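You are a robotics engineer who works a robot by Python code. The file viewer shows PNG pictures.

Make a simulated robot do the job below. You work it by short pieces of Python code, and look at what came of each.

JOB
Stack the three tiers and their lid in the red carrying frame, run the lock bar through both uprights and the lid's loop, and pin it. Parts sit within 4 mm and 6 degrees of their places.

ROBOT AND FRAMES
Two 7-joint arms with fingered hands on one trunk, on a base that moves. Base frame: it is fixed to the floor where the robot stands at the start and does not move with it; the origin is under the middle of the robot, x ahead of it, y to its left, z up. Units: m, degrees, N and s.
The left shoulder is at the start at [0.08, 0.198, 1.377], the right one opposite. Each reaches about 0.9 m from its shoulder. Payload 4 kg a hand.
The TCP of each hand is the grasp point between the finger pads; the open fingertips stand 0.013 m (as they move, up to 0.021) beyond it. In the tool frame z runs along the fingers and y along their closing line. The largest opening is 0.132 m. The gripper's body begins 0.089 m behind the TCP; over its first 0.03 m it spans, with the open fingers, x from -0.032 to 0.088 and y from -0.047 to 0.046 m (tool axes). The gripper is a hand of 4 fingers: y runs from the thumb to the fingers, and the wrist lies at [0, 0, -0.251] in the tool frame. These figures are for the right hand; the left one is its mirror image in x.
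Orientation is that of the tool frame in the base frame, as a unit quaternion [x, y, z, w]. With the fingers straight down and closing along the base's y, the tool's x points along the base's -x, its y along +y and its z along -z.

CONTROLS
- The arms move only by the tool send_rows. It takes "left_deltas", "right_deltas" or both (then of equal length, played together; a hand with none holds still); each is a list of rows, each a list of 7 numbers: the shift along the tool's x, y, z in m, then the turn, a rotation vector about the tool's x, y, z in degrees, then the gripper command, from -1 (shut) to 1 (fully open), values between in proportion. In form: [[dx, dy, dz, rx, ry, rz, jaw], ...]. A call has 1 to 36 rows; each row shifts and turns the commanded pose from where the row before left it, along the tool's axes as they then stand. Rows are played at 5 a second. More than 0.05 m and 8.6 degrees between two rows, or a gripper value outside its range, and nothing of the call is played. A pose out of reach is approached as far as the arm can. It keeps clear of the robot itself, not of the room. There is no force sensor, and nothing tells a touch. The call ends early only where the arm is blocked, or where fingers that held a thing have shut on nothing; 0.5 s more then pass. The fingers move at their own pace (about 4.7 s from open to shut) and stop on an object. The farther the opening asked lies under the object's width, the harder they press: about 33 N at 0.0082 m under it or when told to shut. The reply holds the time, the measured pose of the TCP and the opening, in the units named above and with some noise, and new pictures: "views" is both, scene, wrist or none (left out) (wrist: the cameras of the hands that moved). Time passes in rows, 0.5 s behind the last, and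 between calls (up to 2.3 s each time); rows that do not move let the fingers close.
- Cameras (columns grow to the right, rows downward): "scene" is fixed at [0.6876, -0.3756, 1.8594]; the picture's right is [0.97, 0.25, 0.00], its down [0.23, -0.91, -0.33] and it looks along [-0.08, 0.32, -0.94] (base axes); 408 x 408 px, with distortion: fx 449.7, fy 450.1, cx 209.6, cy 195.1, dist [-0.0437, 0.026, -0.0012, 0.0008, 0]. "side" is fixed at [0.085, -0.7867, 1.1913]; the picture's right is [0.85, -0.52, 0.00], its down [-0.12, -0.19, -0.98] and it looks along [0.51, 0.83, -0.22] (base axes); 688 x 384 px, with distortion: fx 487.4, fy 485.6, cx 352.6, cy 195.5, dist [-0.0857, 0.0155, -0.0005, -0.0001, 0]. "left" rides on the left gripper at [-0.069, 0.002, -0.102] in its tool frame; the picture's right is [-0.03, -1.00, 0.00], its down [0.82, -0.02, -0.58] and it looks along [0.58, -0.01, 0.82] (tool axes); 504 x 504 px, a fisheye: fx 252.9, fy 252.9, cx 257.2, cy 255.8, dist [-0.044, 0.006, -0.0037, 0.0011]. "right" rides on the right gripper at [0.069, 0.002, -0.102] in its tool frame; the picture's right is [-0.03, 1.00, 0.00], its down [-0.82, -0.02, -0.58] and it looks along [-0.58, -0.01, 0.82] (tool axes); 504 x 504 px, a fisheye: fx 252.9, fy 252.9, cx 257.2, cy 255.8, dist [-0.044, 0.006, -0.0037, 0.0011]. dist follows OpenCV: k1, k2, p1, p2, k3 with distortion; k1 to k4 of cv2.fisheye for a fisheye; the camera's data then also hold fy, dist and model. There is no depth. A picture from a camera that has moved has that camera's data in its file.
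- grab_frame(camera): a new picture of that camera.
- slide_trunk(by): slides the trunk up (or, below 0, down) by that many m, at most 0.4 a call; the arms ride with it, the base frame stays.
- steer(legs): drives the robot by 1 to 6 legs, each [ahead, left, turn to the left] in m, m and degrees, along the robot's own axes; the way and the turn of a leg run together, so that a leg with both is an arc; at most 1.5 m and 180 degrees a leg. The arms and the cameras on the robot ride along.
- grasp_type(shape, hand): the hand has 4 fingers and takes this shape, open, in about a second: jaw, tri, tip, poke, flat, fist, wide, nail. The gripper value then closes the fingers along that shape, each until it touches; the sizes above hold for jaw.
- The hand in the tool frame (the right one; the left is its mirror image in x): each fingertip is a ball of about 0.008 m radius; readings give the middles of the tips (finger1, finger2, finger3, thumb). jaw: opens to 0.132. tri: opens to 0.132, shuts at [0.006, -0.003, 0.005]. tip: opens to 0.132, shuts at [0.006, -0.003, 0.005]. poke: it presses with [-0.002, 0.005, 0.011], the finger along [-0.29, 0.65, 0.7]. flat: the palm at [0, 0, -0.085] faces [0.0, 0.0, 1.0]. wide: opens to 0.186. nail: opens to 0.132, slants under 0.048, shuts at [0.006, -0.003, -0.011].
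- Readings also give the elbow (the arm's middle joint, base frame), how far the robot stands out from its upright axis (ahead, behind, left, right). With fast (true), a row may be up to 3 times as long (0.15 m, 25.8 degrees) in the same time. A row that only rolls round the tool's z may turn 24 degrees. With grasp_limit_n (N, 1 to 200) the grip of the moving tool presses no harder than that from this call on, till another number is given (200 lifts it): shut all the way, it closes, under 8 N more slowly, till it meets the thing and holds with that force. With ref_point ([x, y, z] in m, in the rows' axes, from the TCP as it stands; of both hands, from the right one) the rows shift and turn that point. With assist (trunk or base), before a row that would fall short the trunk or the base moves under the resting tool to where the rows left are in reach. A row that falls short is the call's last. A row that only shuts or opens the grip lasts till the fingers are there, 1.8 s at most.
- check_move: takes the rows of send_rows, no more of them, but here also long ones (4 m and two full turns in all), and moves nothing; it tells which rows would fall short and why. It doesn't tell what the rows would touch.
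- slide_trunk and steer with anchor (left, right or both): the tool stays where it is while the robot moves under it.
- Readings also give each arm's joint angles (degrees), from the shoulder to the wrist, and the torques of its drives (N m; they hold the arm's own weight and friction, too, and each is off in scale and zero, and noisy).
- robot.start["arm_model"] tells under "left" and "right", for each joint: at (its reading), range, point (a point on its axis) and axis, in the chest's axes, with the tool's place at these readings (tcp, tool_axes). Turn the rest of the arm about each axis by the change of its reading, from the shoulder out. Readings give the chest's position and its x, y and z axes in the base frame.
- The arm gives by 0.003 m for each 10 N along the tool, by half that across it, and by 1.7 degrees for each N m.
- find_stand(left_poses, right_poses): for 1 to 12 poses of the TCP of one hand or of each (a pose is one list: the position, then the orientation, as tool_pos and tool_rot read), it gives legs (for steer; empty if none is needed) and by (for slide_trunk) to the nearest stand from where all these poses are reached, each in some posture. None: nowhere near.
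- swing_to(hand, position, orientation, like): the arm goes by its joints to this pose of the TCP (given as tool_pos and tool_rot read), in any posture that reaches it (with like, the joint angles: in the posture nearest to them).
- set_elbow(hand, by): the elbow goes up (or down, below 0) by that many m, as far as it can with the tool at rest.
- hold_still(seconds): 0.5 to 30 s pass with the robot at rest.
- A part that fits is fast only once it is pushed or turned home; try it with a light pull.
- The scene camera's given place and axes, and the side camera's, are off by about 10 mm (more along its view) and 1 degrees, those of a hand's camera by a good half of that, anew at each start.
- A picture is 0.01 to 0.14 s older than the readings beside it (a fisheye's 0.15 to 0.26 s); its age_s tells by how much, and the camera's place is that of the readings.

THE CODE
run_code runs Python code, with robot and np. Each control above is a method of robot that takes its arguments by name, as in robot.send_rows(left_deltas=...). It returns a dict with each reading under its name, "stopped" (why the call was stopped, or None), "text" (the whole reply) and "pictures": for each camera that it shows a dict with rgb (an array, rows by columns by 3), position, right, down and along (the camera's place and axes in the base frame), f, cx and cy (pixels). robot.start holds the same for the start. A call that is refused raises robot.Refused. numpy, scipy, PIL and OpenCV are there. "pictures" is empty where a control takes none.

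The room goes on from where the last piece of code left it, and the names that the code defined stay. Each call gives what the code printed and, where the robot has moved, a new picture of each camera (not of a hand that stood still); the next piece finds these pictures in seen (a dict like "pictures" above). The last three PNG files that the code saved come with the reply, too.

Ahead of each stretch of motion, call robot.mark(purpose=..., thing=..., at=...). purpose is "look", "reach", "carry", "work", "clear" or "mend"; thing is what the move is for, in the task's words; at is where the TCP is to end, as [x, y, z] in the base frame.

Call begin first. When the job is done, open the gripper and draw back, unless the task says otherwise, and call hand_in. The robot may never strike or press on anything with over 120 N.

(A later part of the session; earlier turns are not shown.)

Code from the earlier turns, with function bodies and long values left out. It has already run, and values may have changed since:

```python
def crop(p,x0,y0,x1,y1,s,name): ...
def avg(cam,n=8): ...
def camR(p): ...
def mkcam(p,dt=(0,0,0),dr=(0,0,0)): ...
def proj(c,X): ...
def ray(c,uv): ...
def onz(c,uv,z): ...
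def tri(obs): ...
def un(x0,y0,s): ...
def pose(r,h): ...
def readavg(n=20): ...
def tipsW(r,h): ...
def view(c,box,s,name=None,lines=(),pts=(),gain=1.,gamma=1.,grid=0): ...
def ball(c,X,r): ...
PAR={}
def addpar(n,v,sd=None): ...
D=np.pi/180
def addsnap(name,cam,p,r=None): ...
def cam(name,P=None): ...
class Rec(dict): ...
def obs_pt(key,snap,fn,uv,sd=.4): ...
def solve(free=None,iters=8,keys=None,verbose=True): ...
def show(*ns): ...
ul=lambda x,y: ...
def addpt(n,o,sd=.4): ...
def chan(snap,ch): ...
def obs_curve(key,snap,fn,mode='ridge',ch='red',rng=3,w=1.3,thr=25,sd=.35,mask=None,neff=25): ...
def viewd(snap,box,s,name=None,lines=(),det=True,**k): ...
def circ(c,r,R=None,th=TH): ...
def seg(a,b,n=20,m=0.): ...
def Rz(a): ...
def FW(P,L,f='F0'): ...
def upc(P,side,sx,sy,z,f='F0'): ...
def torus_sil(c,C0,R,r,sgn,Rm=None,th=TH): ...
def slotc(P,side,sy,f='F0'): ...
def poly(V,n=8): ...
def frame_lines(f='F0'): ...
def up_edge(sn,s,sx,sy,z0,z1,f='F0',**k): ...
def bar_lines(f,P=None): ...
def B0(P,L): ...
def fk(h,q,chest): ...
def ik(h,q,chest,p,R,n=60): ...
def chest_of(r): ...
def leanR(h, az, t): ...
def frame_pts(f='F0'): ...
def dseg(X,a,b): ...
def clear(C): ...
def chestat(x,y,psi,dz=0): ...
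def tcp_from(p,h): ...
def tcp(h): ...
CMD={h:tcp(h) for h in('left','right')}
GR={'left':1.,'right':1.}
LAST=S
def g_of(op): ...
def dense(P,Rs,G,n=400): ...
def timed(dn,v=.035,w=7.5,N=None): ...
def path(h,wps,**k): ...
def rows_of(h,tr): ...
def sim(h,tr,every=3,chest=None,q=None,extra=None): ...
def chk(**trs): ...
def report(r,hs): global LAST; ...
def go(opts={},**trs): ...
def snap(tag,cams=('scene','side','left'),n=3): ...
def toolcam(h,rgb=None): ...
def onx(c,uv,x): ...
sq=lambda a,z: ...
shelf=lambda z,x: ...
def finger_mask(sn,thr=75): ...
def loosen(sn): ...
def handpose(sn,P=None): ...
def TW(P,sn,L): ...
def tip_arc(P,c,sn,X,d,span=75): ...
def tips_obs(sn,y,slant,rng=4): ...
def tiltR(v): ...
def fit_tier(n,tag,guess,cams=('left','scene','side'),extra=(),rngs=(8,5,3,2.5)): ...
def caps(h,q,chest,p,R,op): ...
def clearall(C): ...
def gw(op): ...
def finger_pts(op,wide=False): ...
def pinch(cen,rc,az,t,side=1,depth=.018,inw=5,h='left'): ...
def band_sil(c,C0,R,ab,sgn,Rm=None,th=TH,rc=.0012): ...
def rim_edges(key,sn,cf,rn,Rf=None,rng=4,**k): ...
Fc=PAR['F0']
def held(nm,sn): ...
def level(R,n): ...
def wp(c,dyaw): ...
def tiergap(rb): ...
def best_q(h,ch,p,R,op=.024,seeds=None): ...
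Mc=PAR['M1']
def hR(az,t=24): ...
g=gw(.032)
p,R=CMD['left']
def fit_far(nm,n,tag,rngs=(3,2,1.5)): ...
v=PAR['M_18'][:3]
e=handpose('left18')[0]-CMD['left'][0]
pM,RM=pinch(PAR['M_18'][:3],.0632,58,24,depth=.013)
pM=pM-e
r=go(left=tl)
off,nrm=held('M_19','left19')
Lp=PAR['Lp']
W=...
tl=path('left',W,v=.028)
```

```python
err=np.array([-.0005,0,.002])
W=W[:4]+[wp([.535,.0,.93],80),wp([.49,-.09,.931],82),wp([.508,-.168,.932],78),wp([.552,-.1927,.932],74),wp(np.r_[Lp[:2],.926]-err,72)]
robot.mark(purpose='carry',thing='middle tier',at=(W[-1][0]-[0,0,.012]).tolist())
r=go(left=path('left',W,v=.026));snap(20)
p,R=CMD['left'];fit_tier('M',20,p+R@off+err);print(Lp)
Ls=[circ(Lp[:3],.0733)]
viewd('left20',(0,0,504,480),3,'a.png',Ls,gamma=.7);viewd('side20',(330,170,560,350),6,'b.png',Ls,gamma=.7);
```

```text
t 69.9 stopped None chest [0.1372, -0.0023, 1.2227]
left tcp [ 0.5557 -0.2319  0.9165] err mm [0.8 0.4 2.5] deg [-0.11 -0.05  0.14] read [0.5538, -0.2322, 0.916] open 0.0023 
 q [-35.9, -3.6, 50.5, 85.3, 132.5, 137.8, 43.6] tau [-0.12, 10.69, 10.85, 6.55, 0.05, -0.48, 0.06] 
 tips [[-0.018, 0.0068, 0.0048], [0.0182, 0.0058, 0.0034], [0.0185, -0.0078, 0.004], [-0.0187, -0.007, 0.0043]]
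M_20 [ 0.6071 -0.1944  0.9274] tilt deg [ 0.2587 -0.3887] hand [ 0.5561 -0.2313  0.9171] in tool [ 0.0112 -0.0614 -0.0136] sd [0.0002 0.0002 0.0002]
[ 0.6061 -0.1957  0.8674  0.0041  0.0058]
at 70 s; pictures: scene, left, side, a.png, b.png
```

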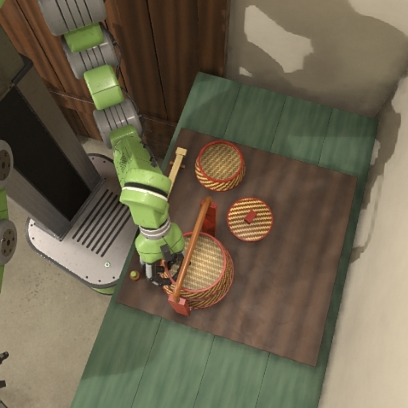

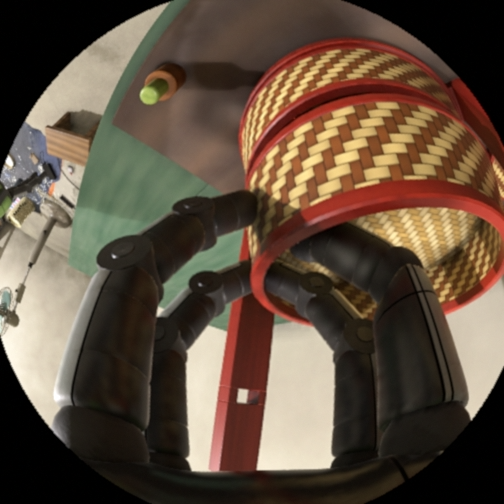

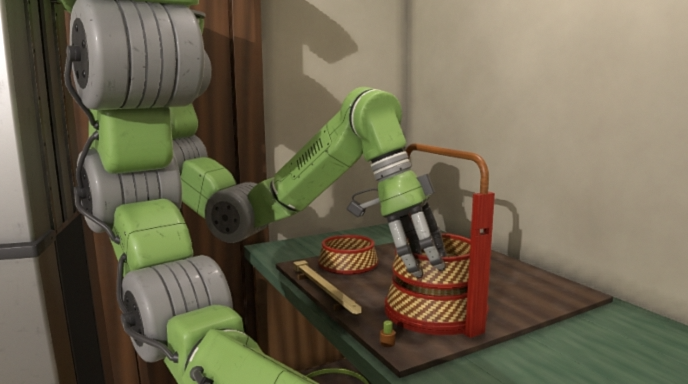

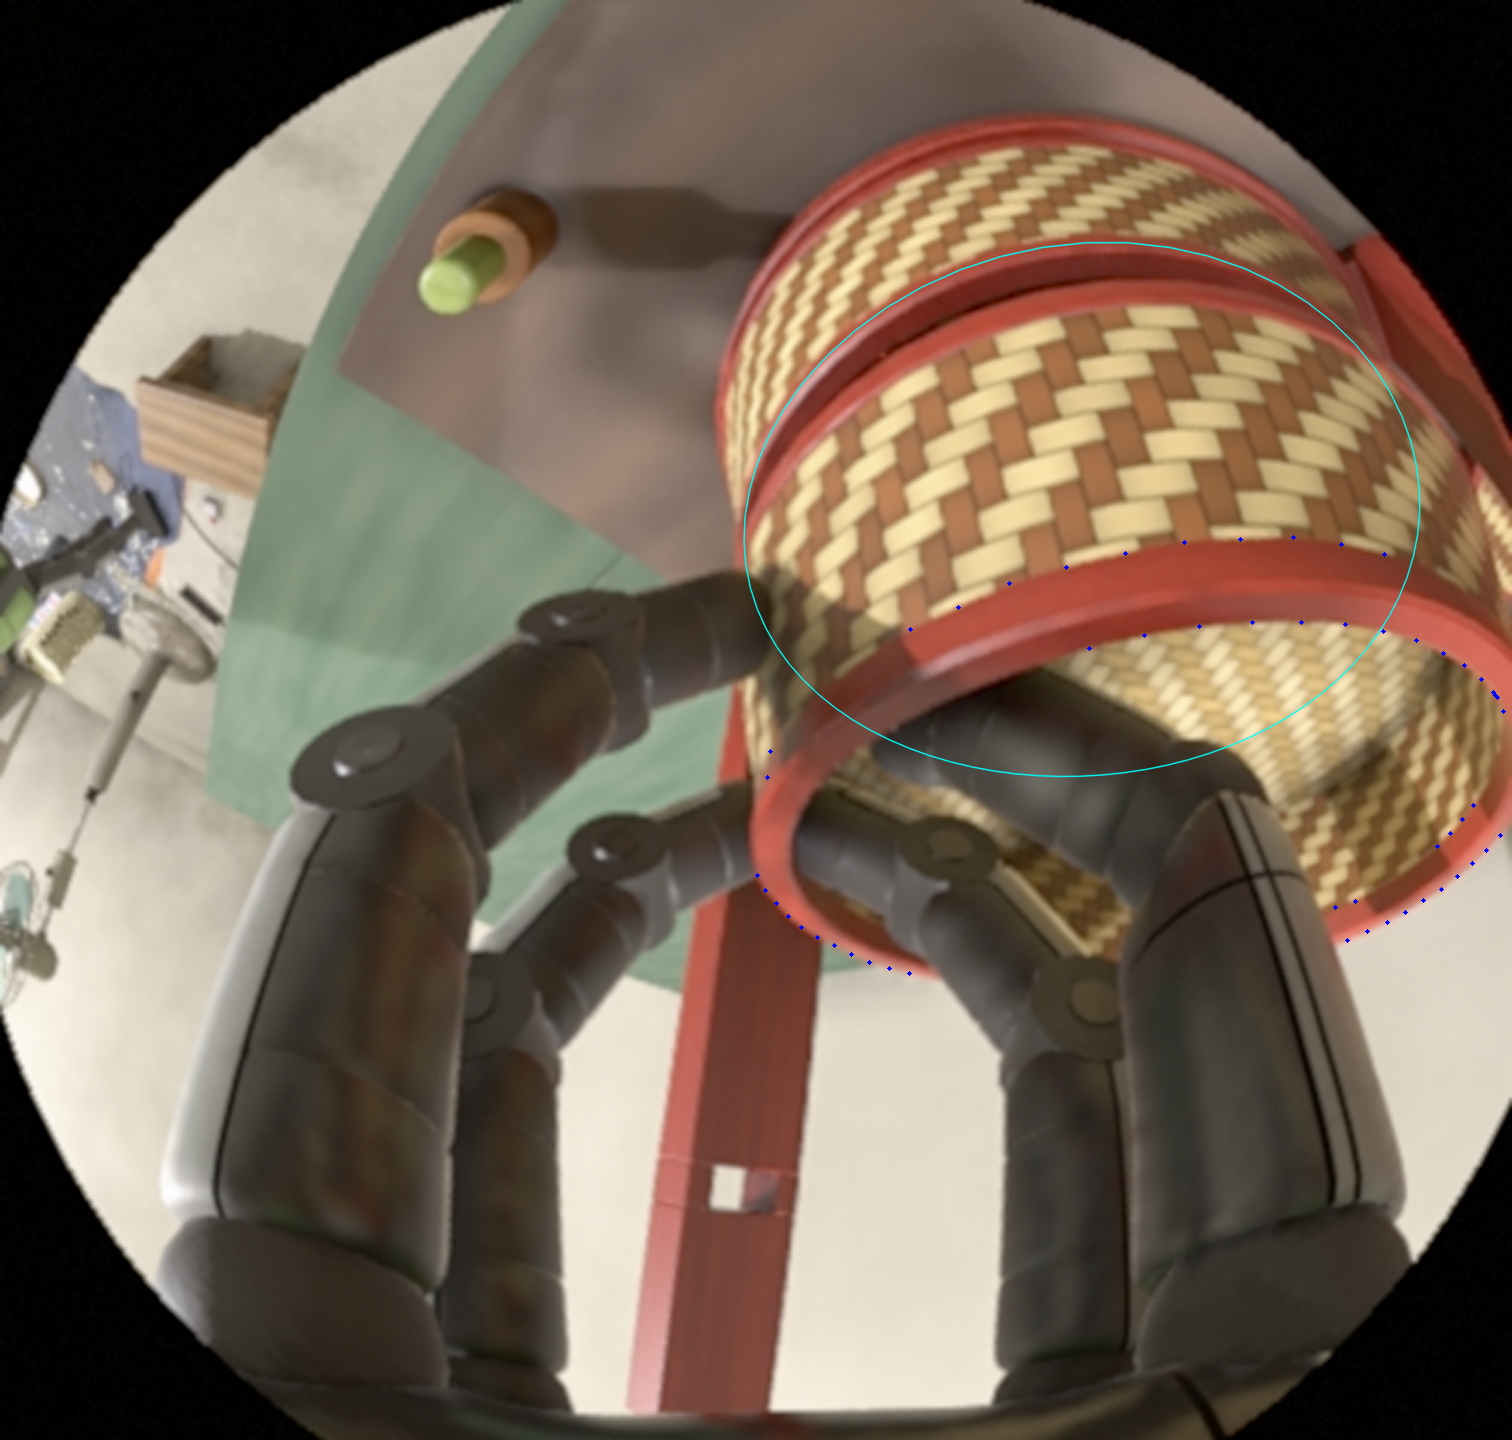

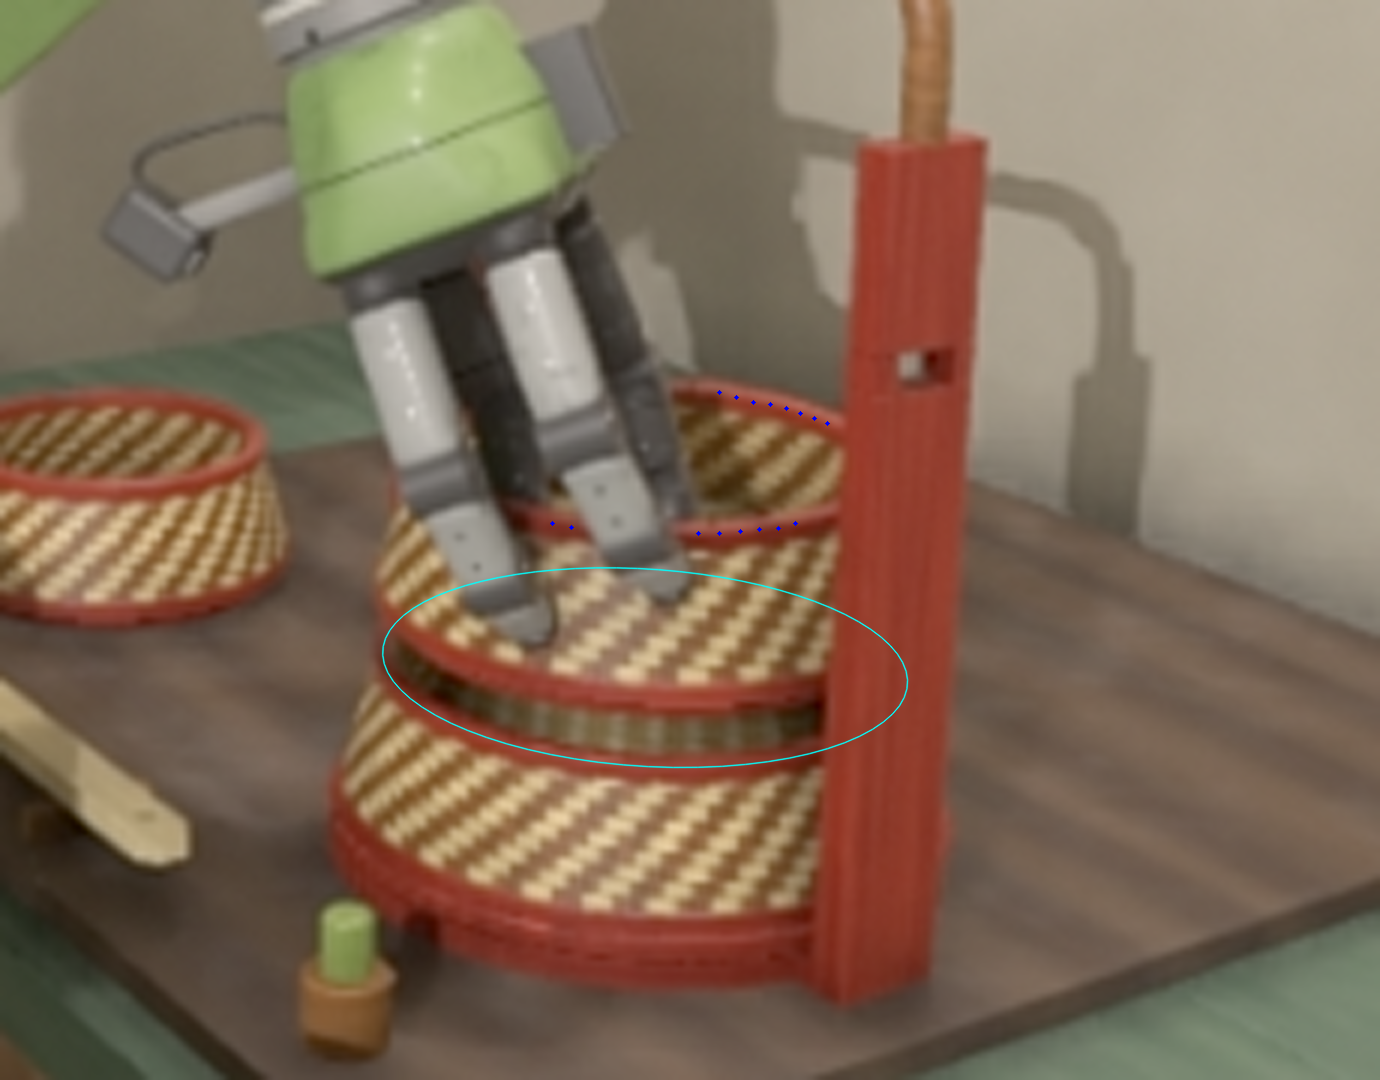

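```python
p=CMD['left'][0]
r=go(left=path('left',[(p+[-.0013,-.0012,-.005],),(p+[-.0013,-.0012,-.015],)],v=.005));snap(21)
fit_tier('M',21,[.606,-.1955,.9135])
viewd('left21',(180,30,504,300),4,'a.png',gamma=.7,det=False);viewd('side21',(350,220,520,350),7,'b.png',gamma=.7,det=False);
```

```text
t 71.3 stopped None chest [0.137, -0.0021, 1.2228]
left tcp [ 0.5536 -0.2333  0.9021] err mm [0.  0.2 3. ] deg [-0.13 -0.18  0.2 ] read [0.5525, -0.2356, 0.9022] open 0.0023 
 q [-36.3, -3.6, 47.8, 86.5, 134.6, 134.5, 46.0] tau [0.02, 9.61, 9.96, 5.77, 0.08, -0.38, 0.07] 
 tips [[-0.018, 0.0068, 0.0048], [0.0182, 0.0058, 0.0034], [0.0185, -0.0078, 0.004], [-0.0187, -0.007, 0.0043]]
M_21 [ 0.6057 -0.1962  0.9132] tilt deg [ 0.2921 -0.5439] hand [ 0.5547 -0.2332  0.9026] in tool [ 0.0112 -0.0614 -0.0137] sd [0.0002 0.0002 0.0002]
at 71 s; pictures: scene, left, side, a.png, b.png
```

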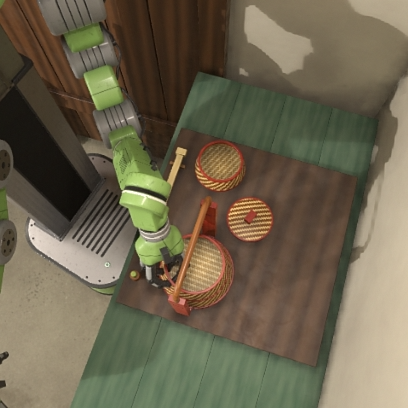

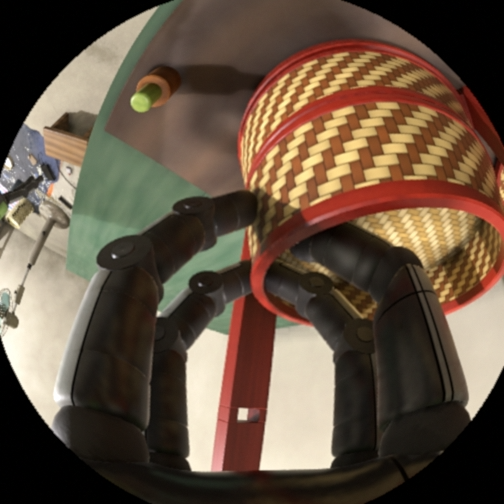

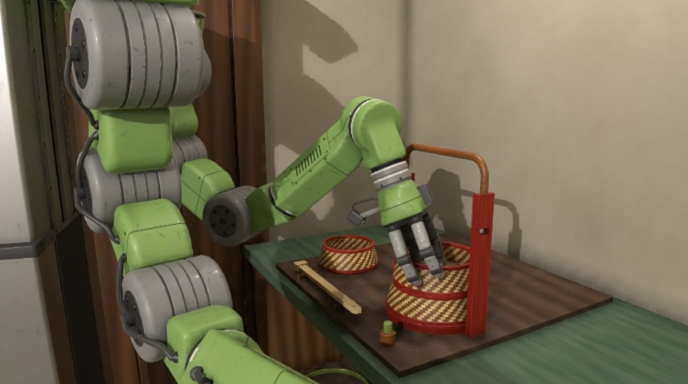

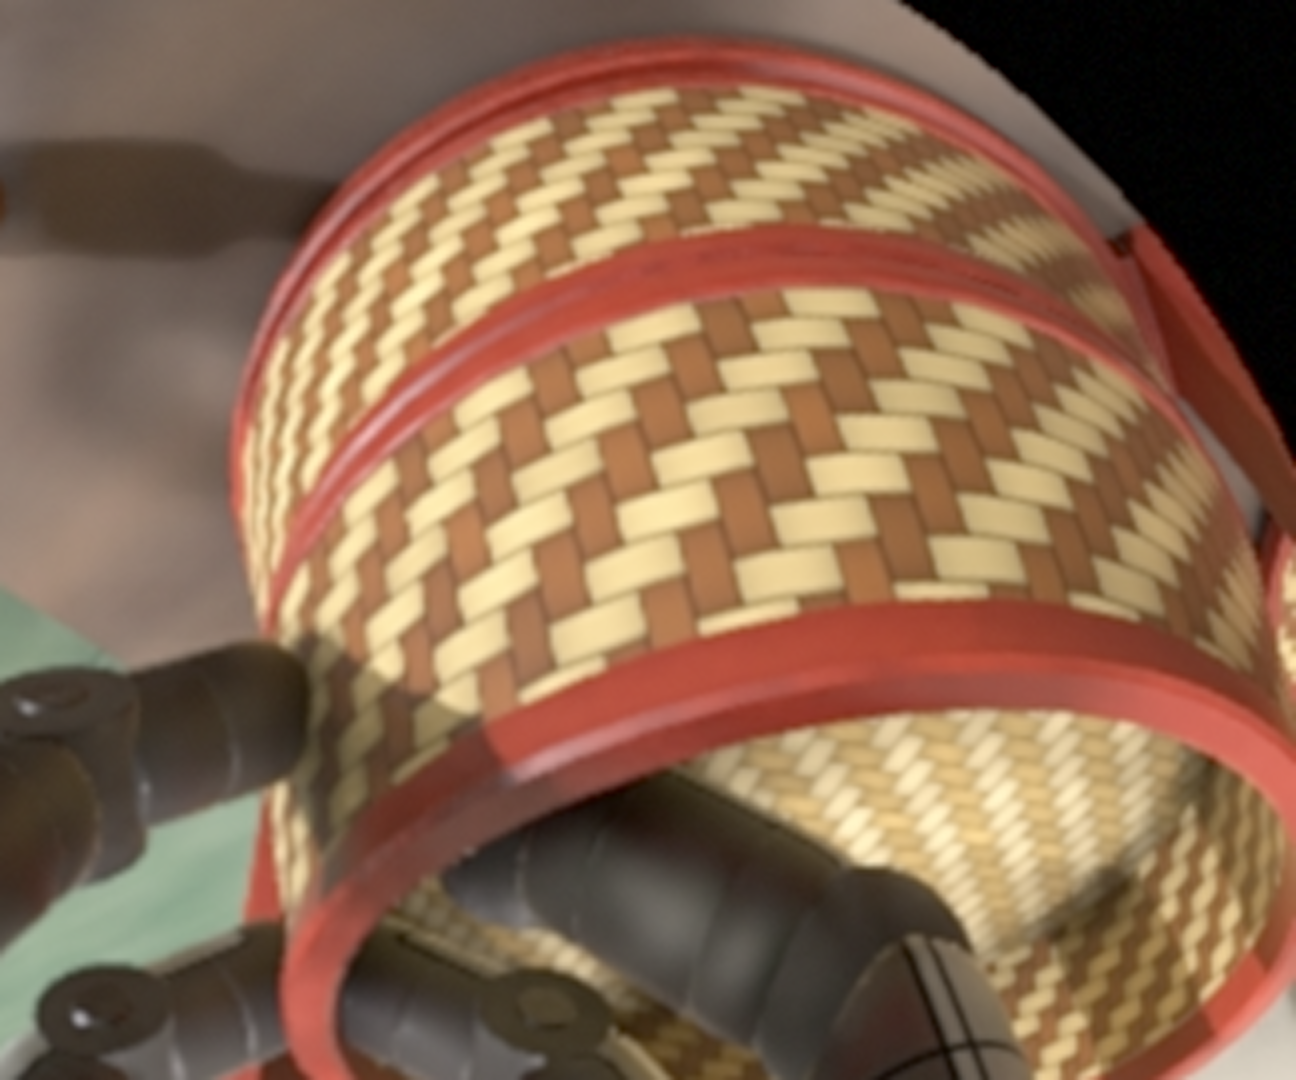

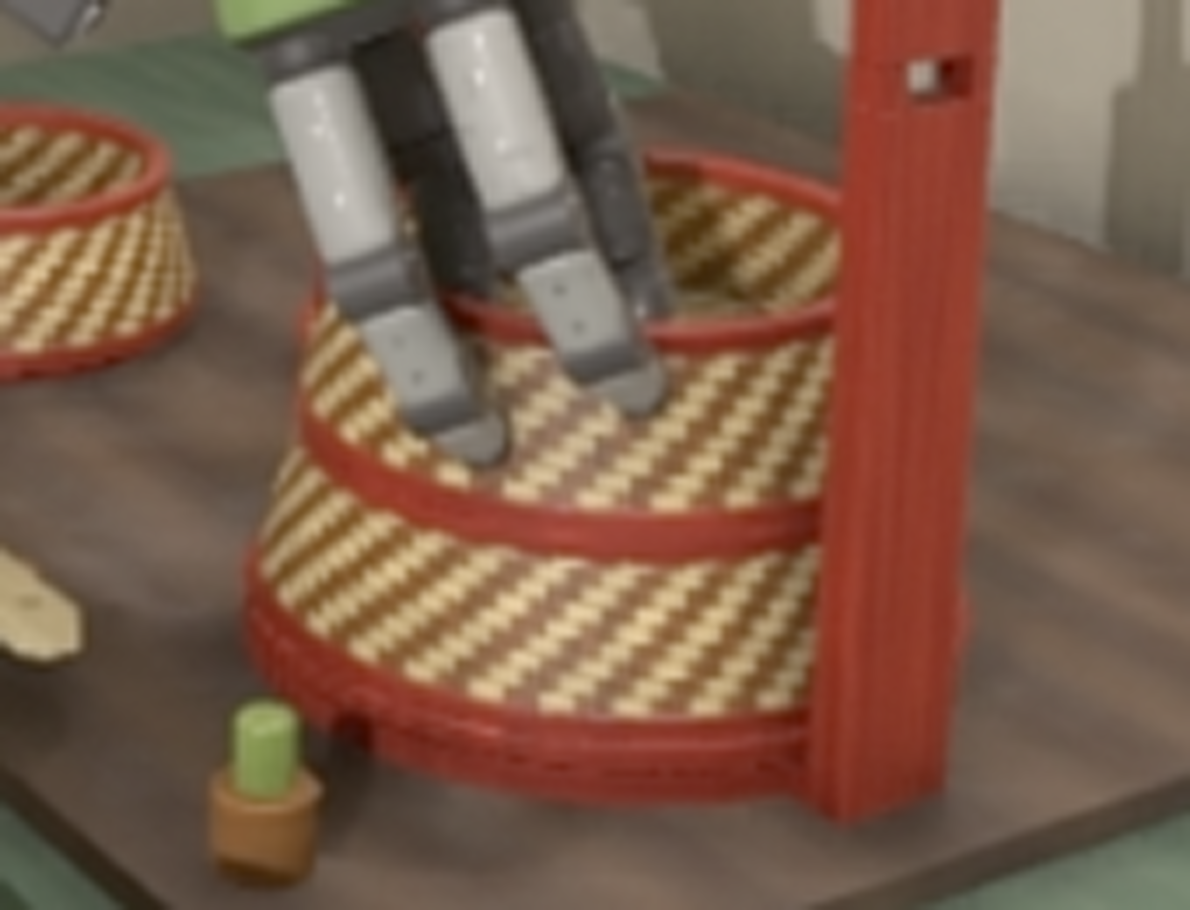

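```python
_caps=caps
def caps(h,q,chest,p,R,op):
    s=1 if h=='right' else -1
    return _caps(h,q,chest,p,R,op)+[('brk',p+R@[-s*.034,0,-.11],p+R@[-s*.034,0,-.135],.012)]
ch=chest_of(LAST)
for az in(125,132,140):
    for t in(24,27,30):
        o=[]
        for dz in(0,.034):
            p,R=pinch(np.r_[Fc[:2],.9585+dz],.0532,az,t,depth=.013,inw=4);q,e=ik('left',[-35,-5,60,69,125,130,az-85],ch,p,R,100);o.append(clearall(caps('left',q,ch,p,R,.028/.186*.132)))
        print(az,t,np.round(q[2:]),round(e,3),*o)
```

```text
125 24 [ 73.  70. 127. 146.  31.] 0.0 {'neck': 26, 'body': 24, 'f0': 43, 'f2': 39, 'brk': 32} {'neck': 23, 'body': 10, 'f0': 43, 'f1': 40, 'f2': 17, 'brk': 30}
125 27 [ 71.  75. 130. 142.  34.] 0.0 {'neck': 31, 'body': 28, 'f0': 44, 'f2': 42, 'brk': 37} {'neck': 27, 'body': 14, 'f0': 44, 'f1': 41, 'f2': 21, 'brk': 34}
125 30 [ 69.  80. 134. 138.  37.] 0.0 {'neck': 37, 'body': 32, 'f0': 45, 'f2': 46, 'brk': 42} {'neck': 31, 'body': 18, 'f0': 45, 'f1': 42, 'f2': 24, 'brk': 38}
132 24 [ 73.  69. 125. 145.  39.] 0.0 {'neck': 28, 'body': 25, 'f0': 34, 'f1': 42, 'f2': 40, 'brk': 31} {'neck': 24, 'body': 12, 'f0': 34, 'f1': 40, 'f2': 18, 'brk': 28}
132 27 [ 71.  74. 127. 141.  42.] 0.0 {'neck': 34, 'body': 30, 'f0': 35, 'f1': 43, 'f2': 43, 'brk': 36} {'neck': 28, 'body': 16, 'f0': 35, 'f1': 41, 'f2': 22, 'brk': 33}
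132 30 [ 69.  79. 130. 137.  45.] 0.0 {'neck': 39, 'body': 34, 'f0': 36, 'f1': 45, 'f2': 47, 'brk': 41} {'neck': 33, 'body': 21, 'f0': 36, 'f1': 42, 'f2': 26, 'brk': 37}
140 24 [ 72.  68. 121. 143.  47.] 0.0 {'neck': 28, 'body': 26, 'f0': 24, 'f1': 29, 'f2': 40, 'brk': 28} {'neck': 24, 'body': 12, 'f0': 24, 'f1': 29, 'f2': 18, 'brk': 25}
140 27 [ 70.  72. 123. 140.  50.] 0.0 {'neck': 35, 'body': 31, 'f0': 25, 'f1': 31, 'f2': 44, 'brk': 34} {'neck': 29, 'body': 17, 'f0': 25, 'f1': 31, 'f2': 22, 'brk': 30}
140 30 [ 69.  77. 125. 136.  53.] 0.0 {'neck': 41, 'body': 36, 'f0': 26, 'f1': 33, 'f2': 48, 'brk': 40} {'neck': 34, 'body': 23, 'f0': 26, 'f1': 33, 'f2': 27, 'brk': 35}
at 71 s; pictures: none, as the robot has not moved
```

```python
Sc=PAR['S0'];pS,RS=pinch(Sc,.0532,146,27,depth=.0125,inw=4)
p,R=CMD['left'];g=gw(.03)
GR0=GR['left'];GR['left']=g
W=[(p+[-.004,.008,.038],R,g),([.515,-.165,.946],hR(135,25)),([.508,-.06,.935],hR(140,26)),(pS+[-.003,-.006,.047],RS)]
tl=path('left',W,v=.028);GR['left']=GR0
sim('left',tl+[(pS,RS,g)],1)
tx=robot.check_move(left_deltas=rows_of('left',tl+[(pS,RS,g)]))['text'];print(tx)
if 'every row' in tx:
    robot.mark(purpose='clear',thing='middle tier',at=p.tolist())
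    r=go(left=[(p,R,g)])
    if r['left_opening']>.025:
        robot.mark(purpose='reach',thing='small tier',at=pS.tolist())
        r=go(left=tl)
    snap(22);fit_tier('S',22,Sc);addpar('Mp',PAR['M_21']);fit_far('Mp','M',22)
    viewd('left22',(0,0,504,480),2,'a.png',gamma=.7);
```

```text
0 [ 0.553 -0.233  0.908] [-36  -3  49  86 134 136  45] 0.0 f0 0.038 ymax 0.244 elb z 0.96 
1 [ 0.552 -0.23   0.926] [-36  -4  52  85 131 141  42] 0.0 neck 0.039 ymax 0.245 elb z 0.97 
2 [ 0.541 -0.214  0.941] [-36  -8  58  87 126 145  39] 0.0 body 0.047 ymax 0.255 elb z 0.97 
3 [ 0.526 -0.191  0.945] [-37 -15  61  91 122 148  38] 0.0 f2 0.053 ymax 0.271 elb z 0.97 
4 [ 0.515 -0.166  0.946] [-36 -21  64  96 120 150  38] 0.0 f2 0.043 ymax 0.285 elb z 0.97 
5 [ 0.512 -0.139  0.945] [-34 -27  65 101 120 150  37] 0.0 f2 0.04 ymax 0.295 elb z 0.96 
6 [ 0.51  -0.112  0.943] [-31 -32  65 106 120 150  35] 0.0 f1 0.042 ymax 0.301 elb z 0.96 
7 [ 0.508 -0.085  0.939] [-28 -36  64 111 122 150  34] 0.0 f0 0.05 ymax 0.304 elb z 0.96 
8 [ 0.508 -0.058  0.935] [-23 -39  62 116 124 149  33] 0.0 f0 0.062 ymax 0.304 elb z 0.95 
9 [ 0.513 -0.032  0.928] [-18 -41  59 120 127 147  32] 0.0 f0 0.077 ymax 0.298 elb z 0.95 
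10 [ 0.525 -0.009  0.919] [-12 -41  56 122 131 145  30] 0.0 f0 0.079 ymax 0.288 elb z 0.94 
11 [0.54  0.012 0.909] [ -6 -40  53 123 135 142  28] 0.0 f0 0.083 ymax 0.277 elb z 0.94 
12 [0.55  0.024 0.901] [ -2 -39  52 122 137 140  27] 0.0 f0 0.088 ymax 0.269 elb z 0.94 
13 [0.556 0.031 0.898] [  0 -38  51 122 139 139  26] 0.0 f0 0.091 ymax 0.266 elb z 0.94 
14 [0.559 0.037 0.851] [  2 -36  39 124 147 127  32] 0.0 f1 0.095 ymax 0.261 elb z 0.92 
every row is in reach
left fingertips at the last pose, as now bent (base frame): [[0.543, 0.037, 0.84], [0.57, 0.021, 0.856], [0.578, 0.032, 0.855], [0.55, 0.049, 0.838]]
t 72.8 stopped None chest [0.1375, -0.0028, 1.2228]
left tcp [ 0.5538 -0.2325  0.9034] err mm [0.3 1.  4.3] deg [-0.1  -0.11 -0.35] read [0.5515, -0.2356, 0.9017] open 0.0315 
 q [-36.3, -3.7, 47.8, 86.4, 134.7, 134.6, 45.6] tau [0.57, 9.41, 9.39, 4.79, -0.29, -0.32, 0.04] 
 tips [[-0.019, 0.023, 0.0051], [0.018, 0.0219, 0.0054], [0.0181, -0.023, 0.0046], [-0.0181, -0.0224, 0.0055]]
t 76.6 stopped None chest [0.1351, -0.0011, 1.2245]
left tcp [0.556  0.0309 0.8979] err mm [-0.2  0.4  0.3] deg [ 0.01  0.13 -0.04] read [0.5552, 0.0289, 0.8984] open 0.0299 
 q [-0.3, -40.0, 52.4, 120.5, 140.0, 137.5, 27.4] tau [-0.15, 2.77, 7.48, 5.49, 0.08, -0.26, 0.09] 
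 tips [[-0.019, 0.023, 0.0051], [0.018, 0.0219, 0.0054], [0.0181, -0.023, 0.0046], [-0.0176, -0.0245, 0.0061]]
S_22 [0.5939 0.0763 0.8591] tilt deg [-0.1102 -0.0604] hand [0.5568 0.0324 0.8983] in tool [-0.0103 -0.0598  0.0341] sd [0.0002 0.0003 0.0002]
Mp [ 0.6059 -0.1962  0.9128] [0.0913 0.005 ]
at 77 s; pictures: scene, left, side, a.png
```

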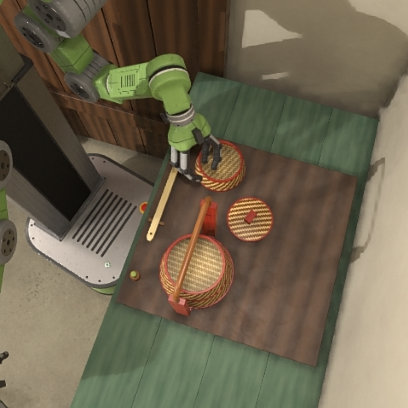

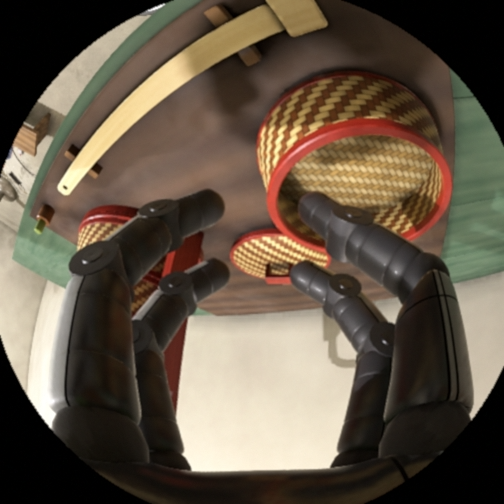

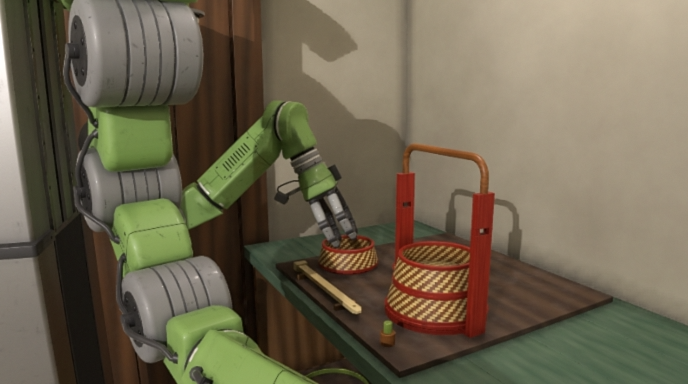

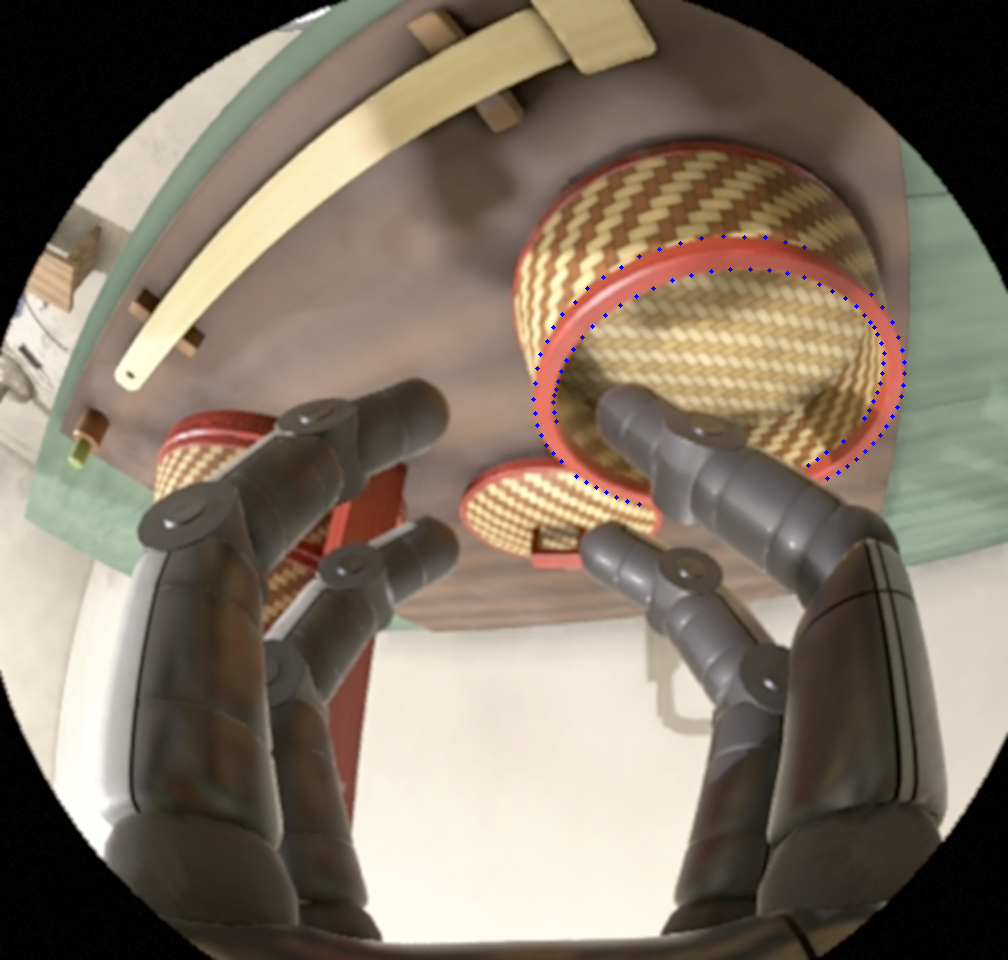

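```python
e=handpose('left22')[0]-CMD['left'][0];print(e)
pS,RS=pinch(PAR['S_22'][:3],.0532,146,27,depth=.0125,inw=4);pS=pS-e
tl=path('left',[(pS+[.001,.001,.023],RS,gw(.028)),(pS,RS,gw(.02))],v=.016);tl+=[(pS,RS,-1.),(pS,RS,-1.)]
r=go(left=tl);snap(23);fit_tier('S',23,Sc)
viewd('left23',(0,0,504,480),2,'a.png',gamma=.7);
off,nrm=held('S_23','left23');Rl=level(CMD['left'][1],nrm);Mp=PAR['Mp'];err=np.array([.0005,.001,.003])
W=[wp([.585,.068,.888],0),wp([.53,-.01,.945],2),wp([.498,-.095,.972],0),wp([.513,-.168,.975],-5),wp([.555,-.193,.975],-10),wp(np.r_[Mp[:2],.9715]-err,-12)]
tl=path('left',W,v=.026);print(len(tl));sim('left',tl,1,extra=tiergap(.0655));chk(left=tl)
```

```text
[0.0006 0.0019 0.0007]
t 79.6 stopped None chest [0.1352, -0.0011, 1.2245]
left tcp [0.5599 0.033  0.8504] err mm [ 1.5 -0.9  0. ] deg [-0.13  0.22  0.03] read [0.5594, 0.0334, 0.8493] open 0.0048 
 q [0.7, -37.7, 41.2, 121.7, 148.4, 125.0, 33.4] tau [0.26, 2.8, 7.49, 6.42, 0.19, -0.34, 0.03] 
 tips [[-0.0177, 0.0076, 0.0042], [0.0176, 0.0066, 0.0038], [0.0179, -0.0091, 0.0043], [-0.0182, -0.0083, 0.0038]]
S_23 [0.5948 0.0751 0.8626] tilt deg [ 2.7021 -1.3754] hand [0.56   0.0346 0.8504] in tool [ 0.0129 -0.0519 -0.0115] sd [0.0002 0.0003 0.0002]
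18
0 [0.557 0.033 0.859] [  1 -38  43 122 148 127  32] 0.0 f1 0.098 ymax 0.264 elb z 0.93 gap 99
1 [0.552 0.029 0.874] [  2 -38  46 122 147 132  31] 0.0 f1 0.097 ymax 0.263 elb z 0.93 gap 96
2 [0.541 0.017 0.893] [ -2 -40  49 123 143 136  32] 0.0 f1 0.092 ymax 0.271 elb z 0.94 gap 85
3 [ 0.528 -0.     0.907] [ -8 -41  52 124 138 139  36] 0.0 f0 0.085 ymax 0.282 elb z 0.94 gap 71
4 [ 0.516 -0.019  0.919] [-15 -41  54 124 133 141  39] 0.0 f0 0.08 ymax 0.294 elb z 0.94 gap 57
5 [ 0.504 -0.039  0.929] [-22 -41  57 123 128 143  43] 0.0 f0 0.079 ymax 0.305 elb z 0.95 gap 45
6 [ 0.493 -0.059  0.939] [-28 -41  60 121 122 146  46] 0.0 f0 0.079 ymax 0.314 elb z 0.95 gap 36
7 [ 0.481 -0.08   0.948] [-34 -40  63 118 118 148  48] 0.0 f1 0.085 ymax 0.321 elb z 0.96 gap 30
8 [ 0.471 -0.102  0.956] [-40 -39  66 114 114 150  50] 0.0 f1 0.091 ymax 0.325 elb z 0.96 gap 29
9 [ 0.464 -0.125  0.961] [-44 -37  69 110 111 151  51] 0.0 f1 0.098 ymax 0.324 elb z 0.97 gap 31
10 [ 0.463 -0.151  0.964] [-46 -32  69 105 111 151  52] 0.0 f2 0.098 ymax 0.316 elb z 0.97 gap 30
11 [ 0.466 -0.176  0.965] [-48 -27  68 100 112 150  53] 0.0 f2 0.1 ymax 0.305 elb z 0.97 gap 33
12 [ 0.472 -0.2    0.966] [-48 -21  66  96 114 148  53] 0.0 f2 0.104 ymax 0.292 elb z 0.97 gap 39
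13 [ 0.489 -0.219  0.966] [-46 -16  63  92 118 146  51] 0.0 f0 0.092 ymax 0.277 elb z 0.98 gap 40
14 [ 0.512 -0.227  0.966] [-42 -11  61  89 123 144  49] 0.0 f0 0.068 ymax 0.265 elb z 0.98 gap 35
15 [ 0.538 -0.229  0.963] [-38  -8  59  86 127 142  47] 0.0 body 0.045 ymax 0.255 elb z 0.98 gap 27
16 [ 0.554 -0.23   0.961] [-36  -5  57  85 129 141  46] 0.0 body 0.03 ymax 0.249 elb z 0.98 gap 27
17 [ 0.563 -0.23   0.959] [-35  -4  57  84 130 140  45] 0.0 body 0.024 ymax 0.247 elb z 0.98 gap 26
every row is in reach
left fingertips at the last pose, as now bent (base frame): [[0.545, -0.227, 0.95], [0.57, -0.247, 0.966], [0.581, -0.237, 0.964], [0.557, -0.216, 0.948]]
at 80 s; pictures: scene, left, side, a.png
```

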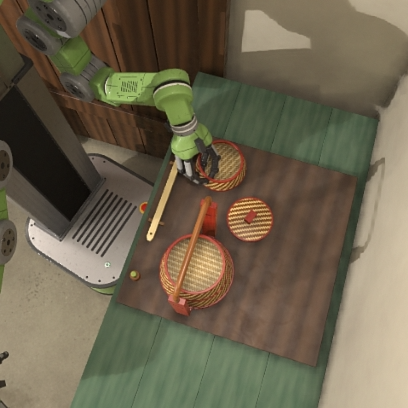

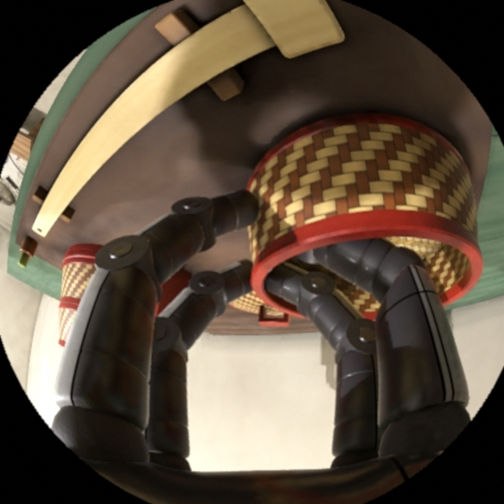

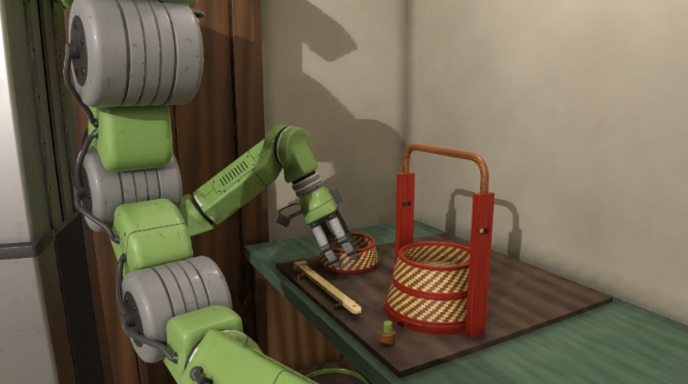

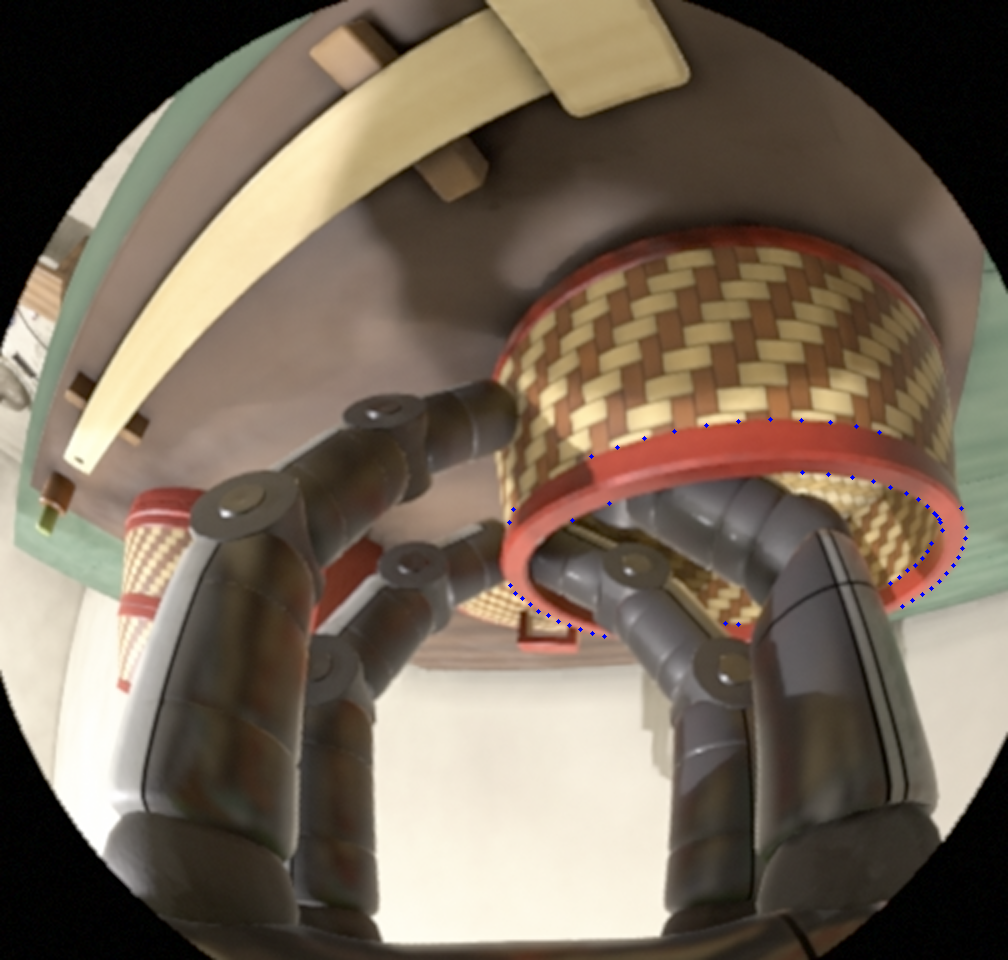

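```python
robot.mark(purpose='carry',thing='small tier',at=(W[-1][0]-[0,0,.013]).tolist())
r=go(left=tl);snap(24)
p,R=CMD['left'];fit_tier('S',24,p+R@off+err);print(Mp)
Ls=[circ(Mp[:3],.0633)]
viewd('left24',(0,0,504,480),3,'a.png',Ls,gamma=.7);viewd('side24',(330,130,560,310),6,'b.png',Ls,gamma=.7);
```

```text
t 83.7 stopped None chest [0.1368, -0.0009, 1.2216]
left tcp [ 0.5621 -0.2306  0.9593] err mm [-0.5 -0.7  0.3] deg [ 0.13  0.14 -0.17] read [0.5612, -0.2317, 0.9598] open 0.0042 
 q [-35.4, -2.5, 54.5, 86.4, 128.0, 143.2, 43.3] tau [0.21, 11.4, 10.66, 5.52, 0.08, -0.45, 0.07] 
 tips [[-0.0182, 0.0075, 0.0037], [0.0176, 0.0066, 0.0038], [0.0184, -0.0084, 0.0042], [-0.0178, -0.0069, 0.0034]]
S_24 [ 0.6056 -0.1972  0.9717] tilt deg [ 1.123  -0.4302] hand [ 0.5631 -0.2297  0.961 ] in tool [ 0.0133 -0.0513 -0.0129] sd [0.0002 0.0002 0.0002]
[ 0.6059 -0.1962  0.9128  0.0016  0.0001]
at 84 s; pictures: scene, left, side, a.png, b.png
```

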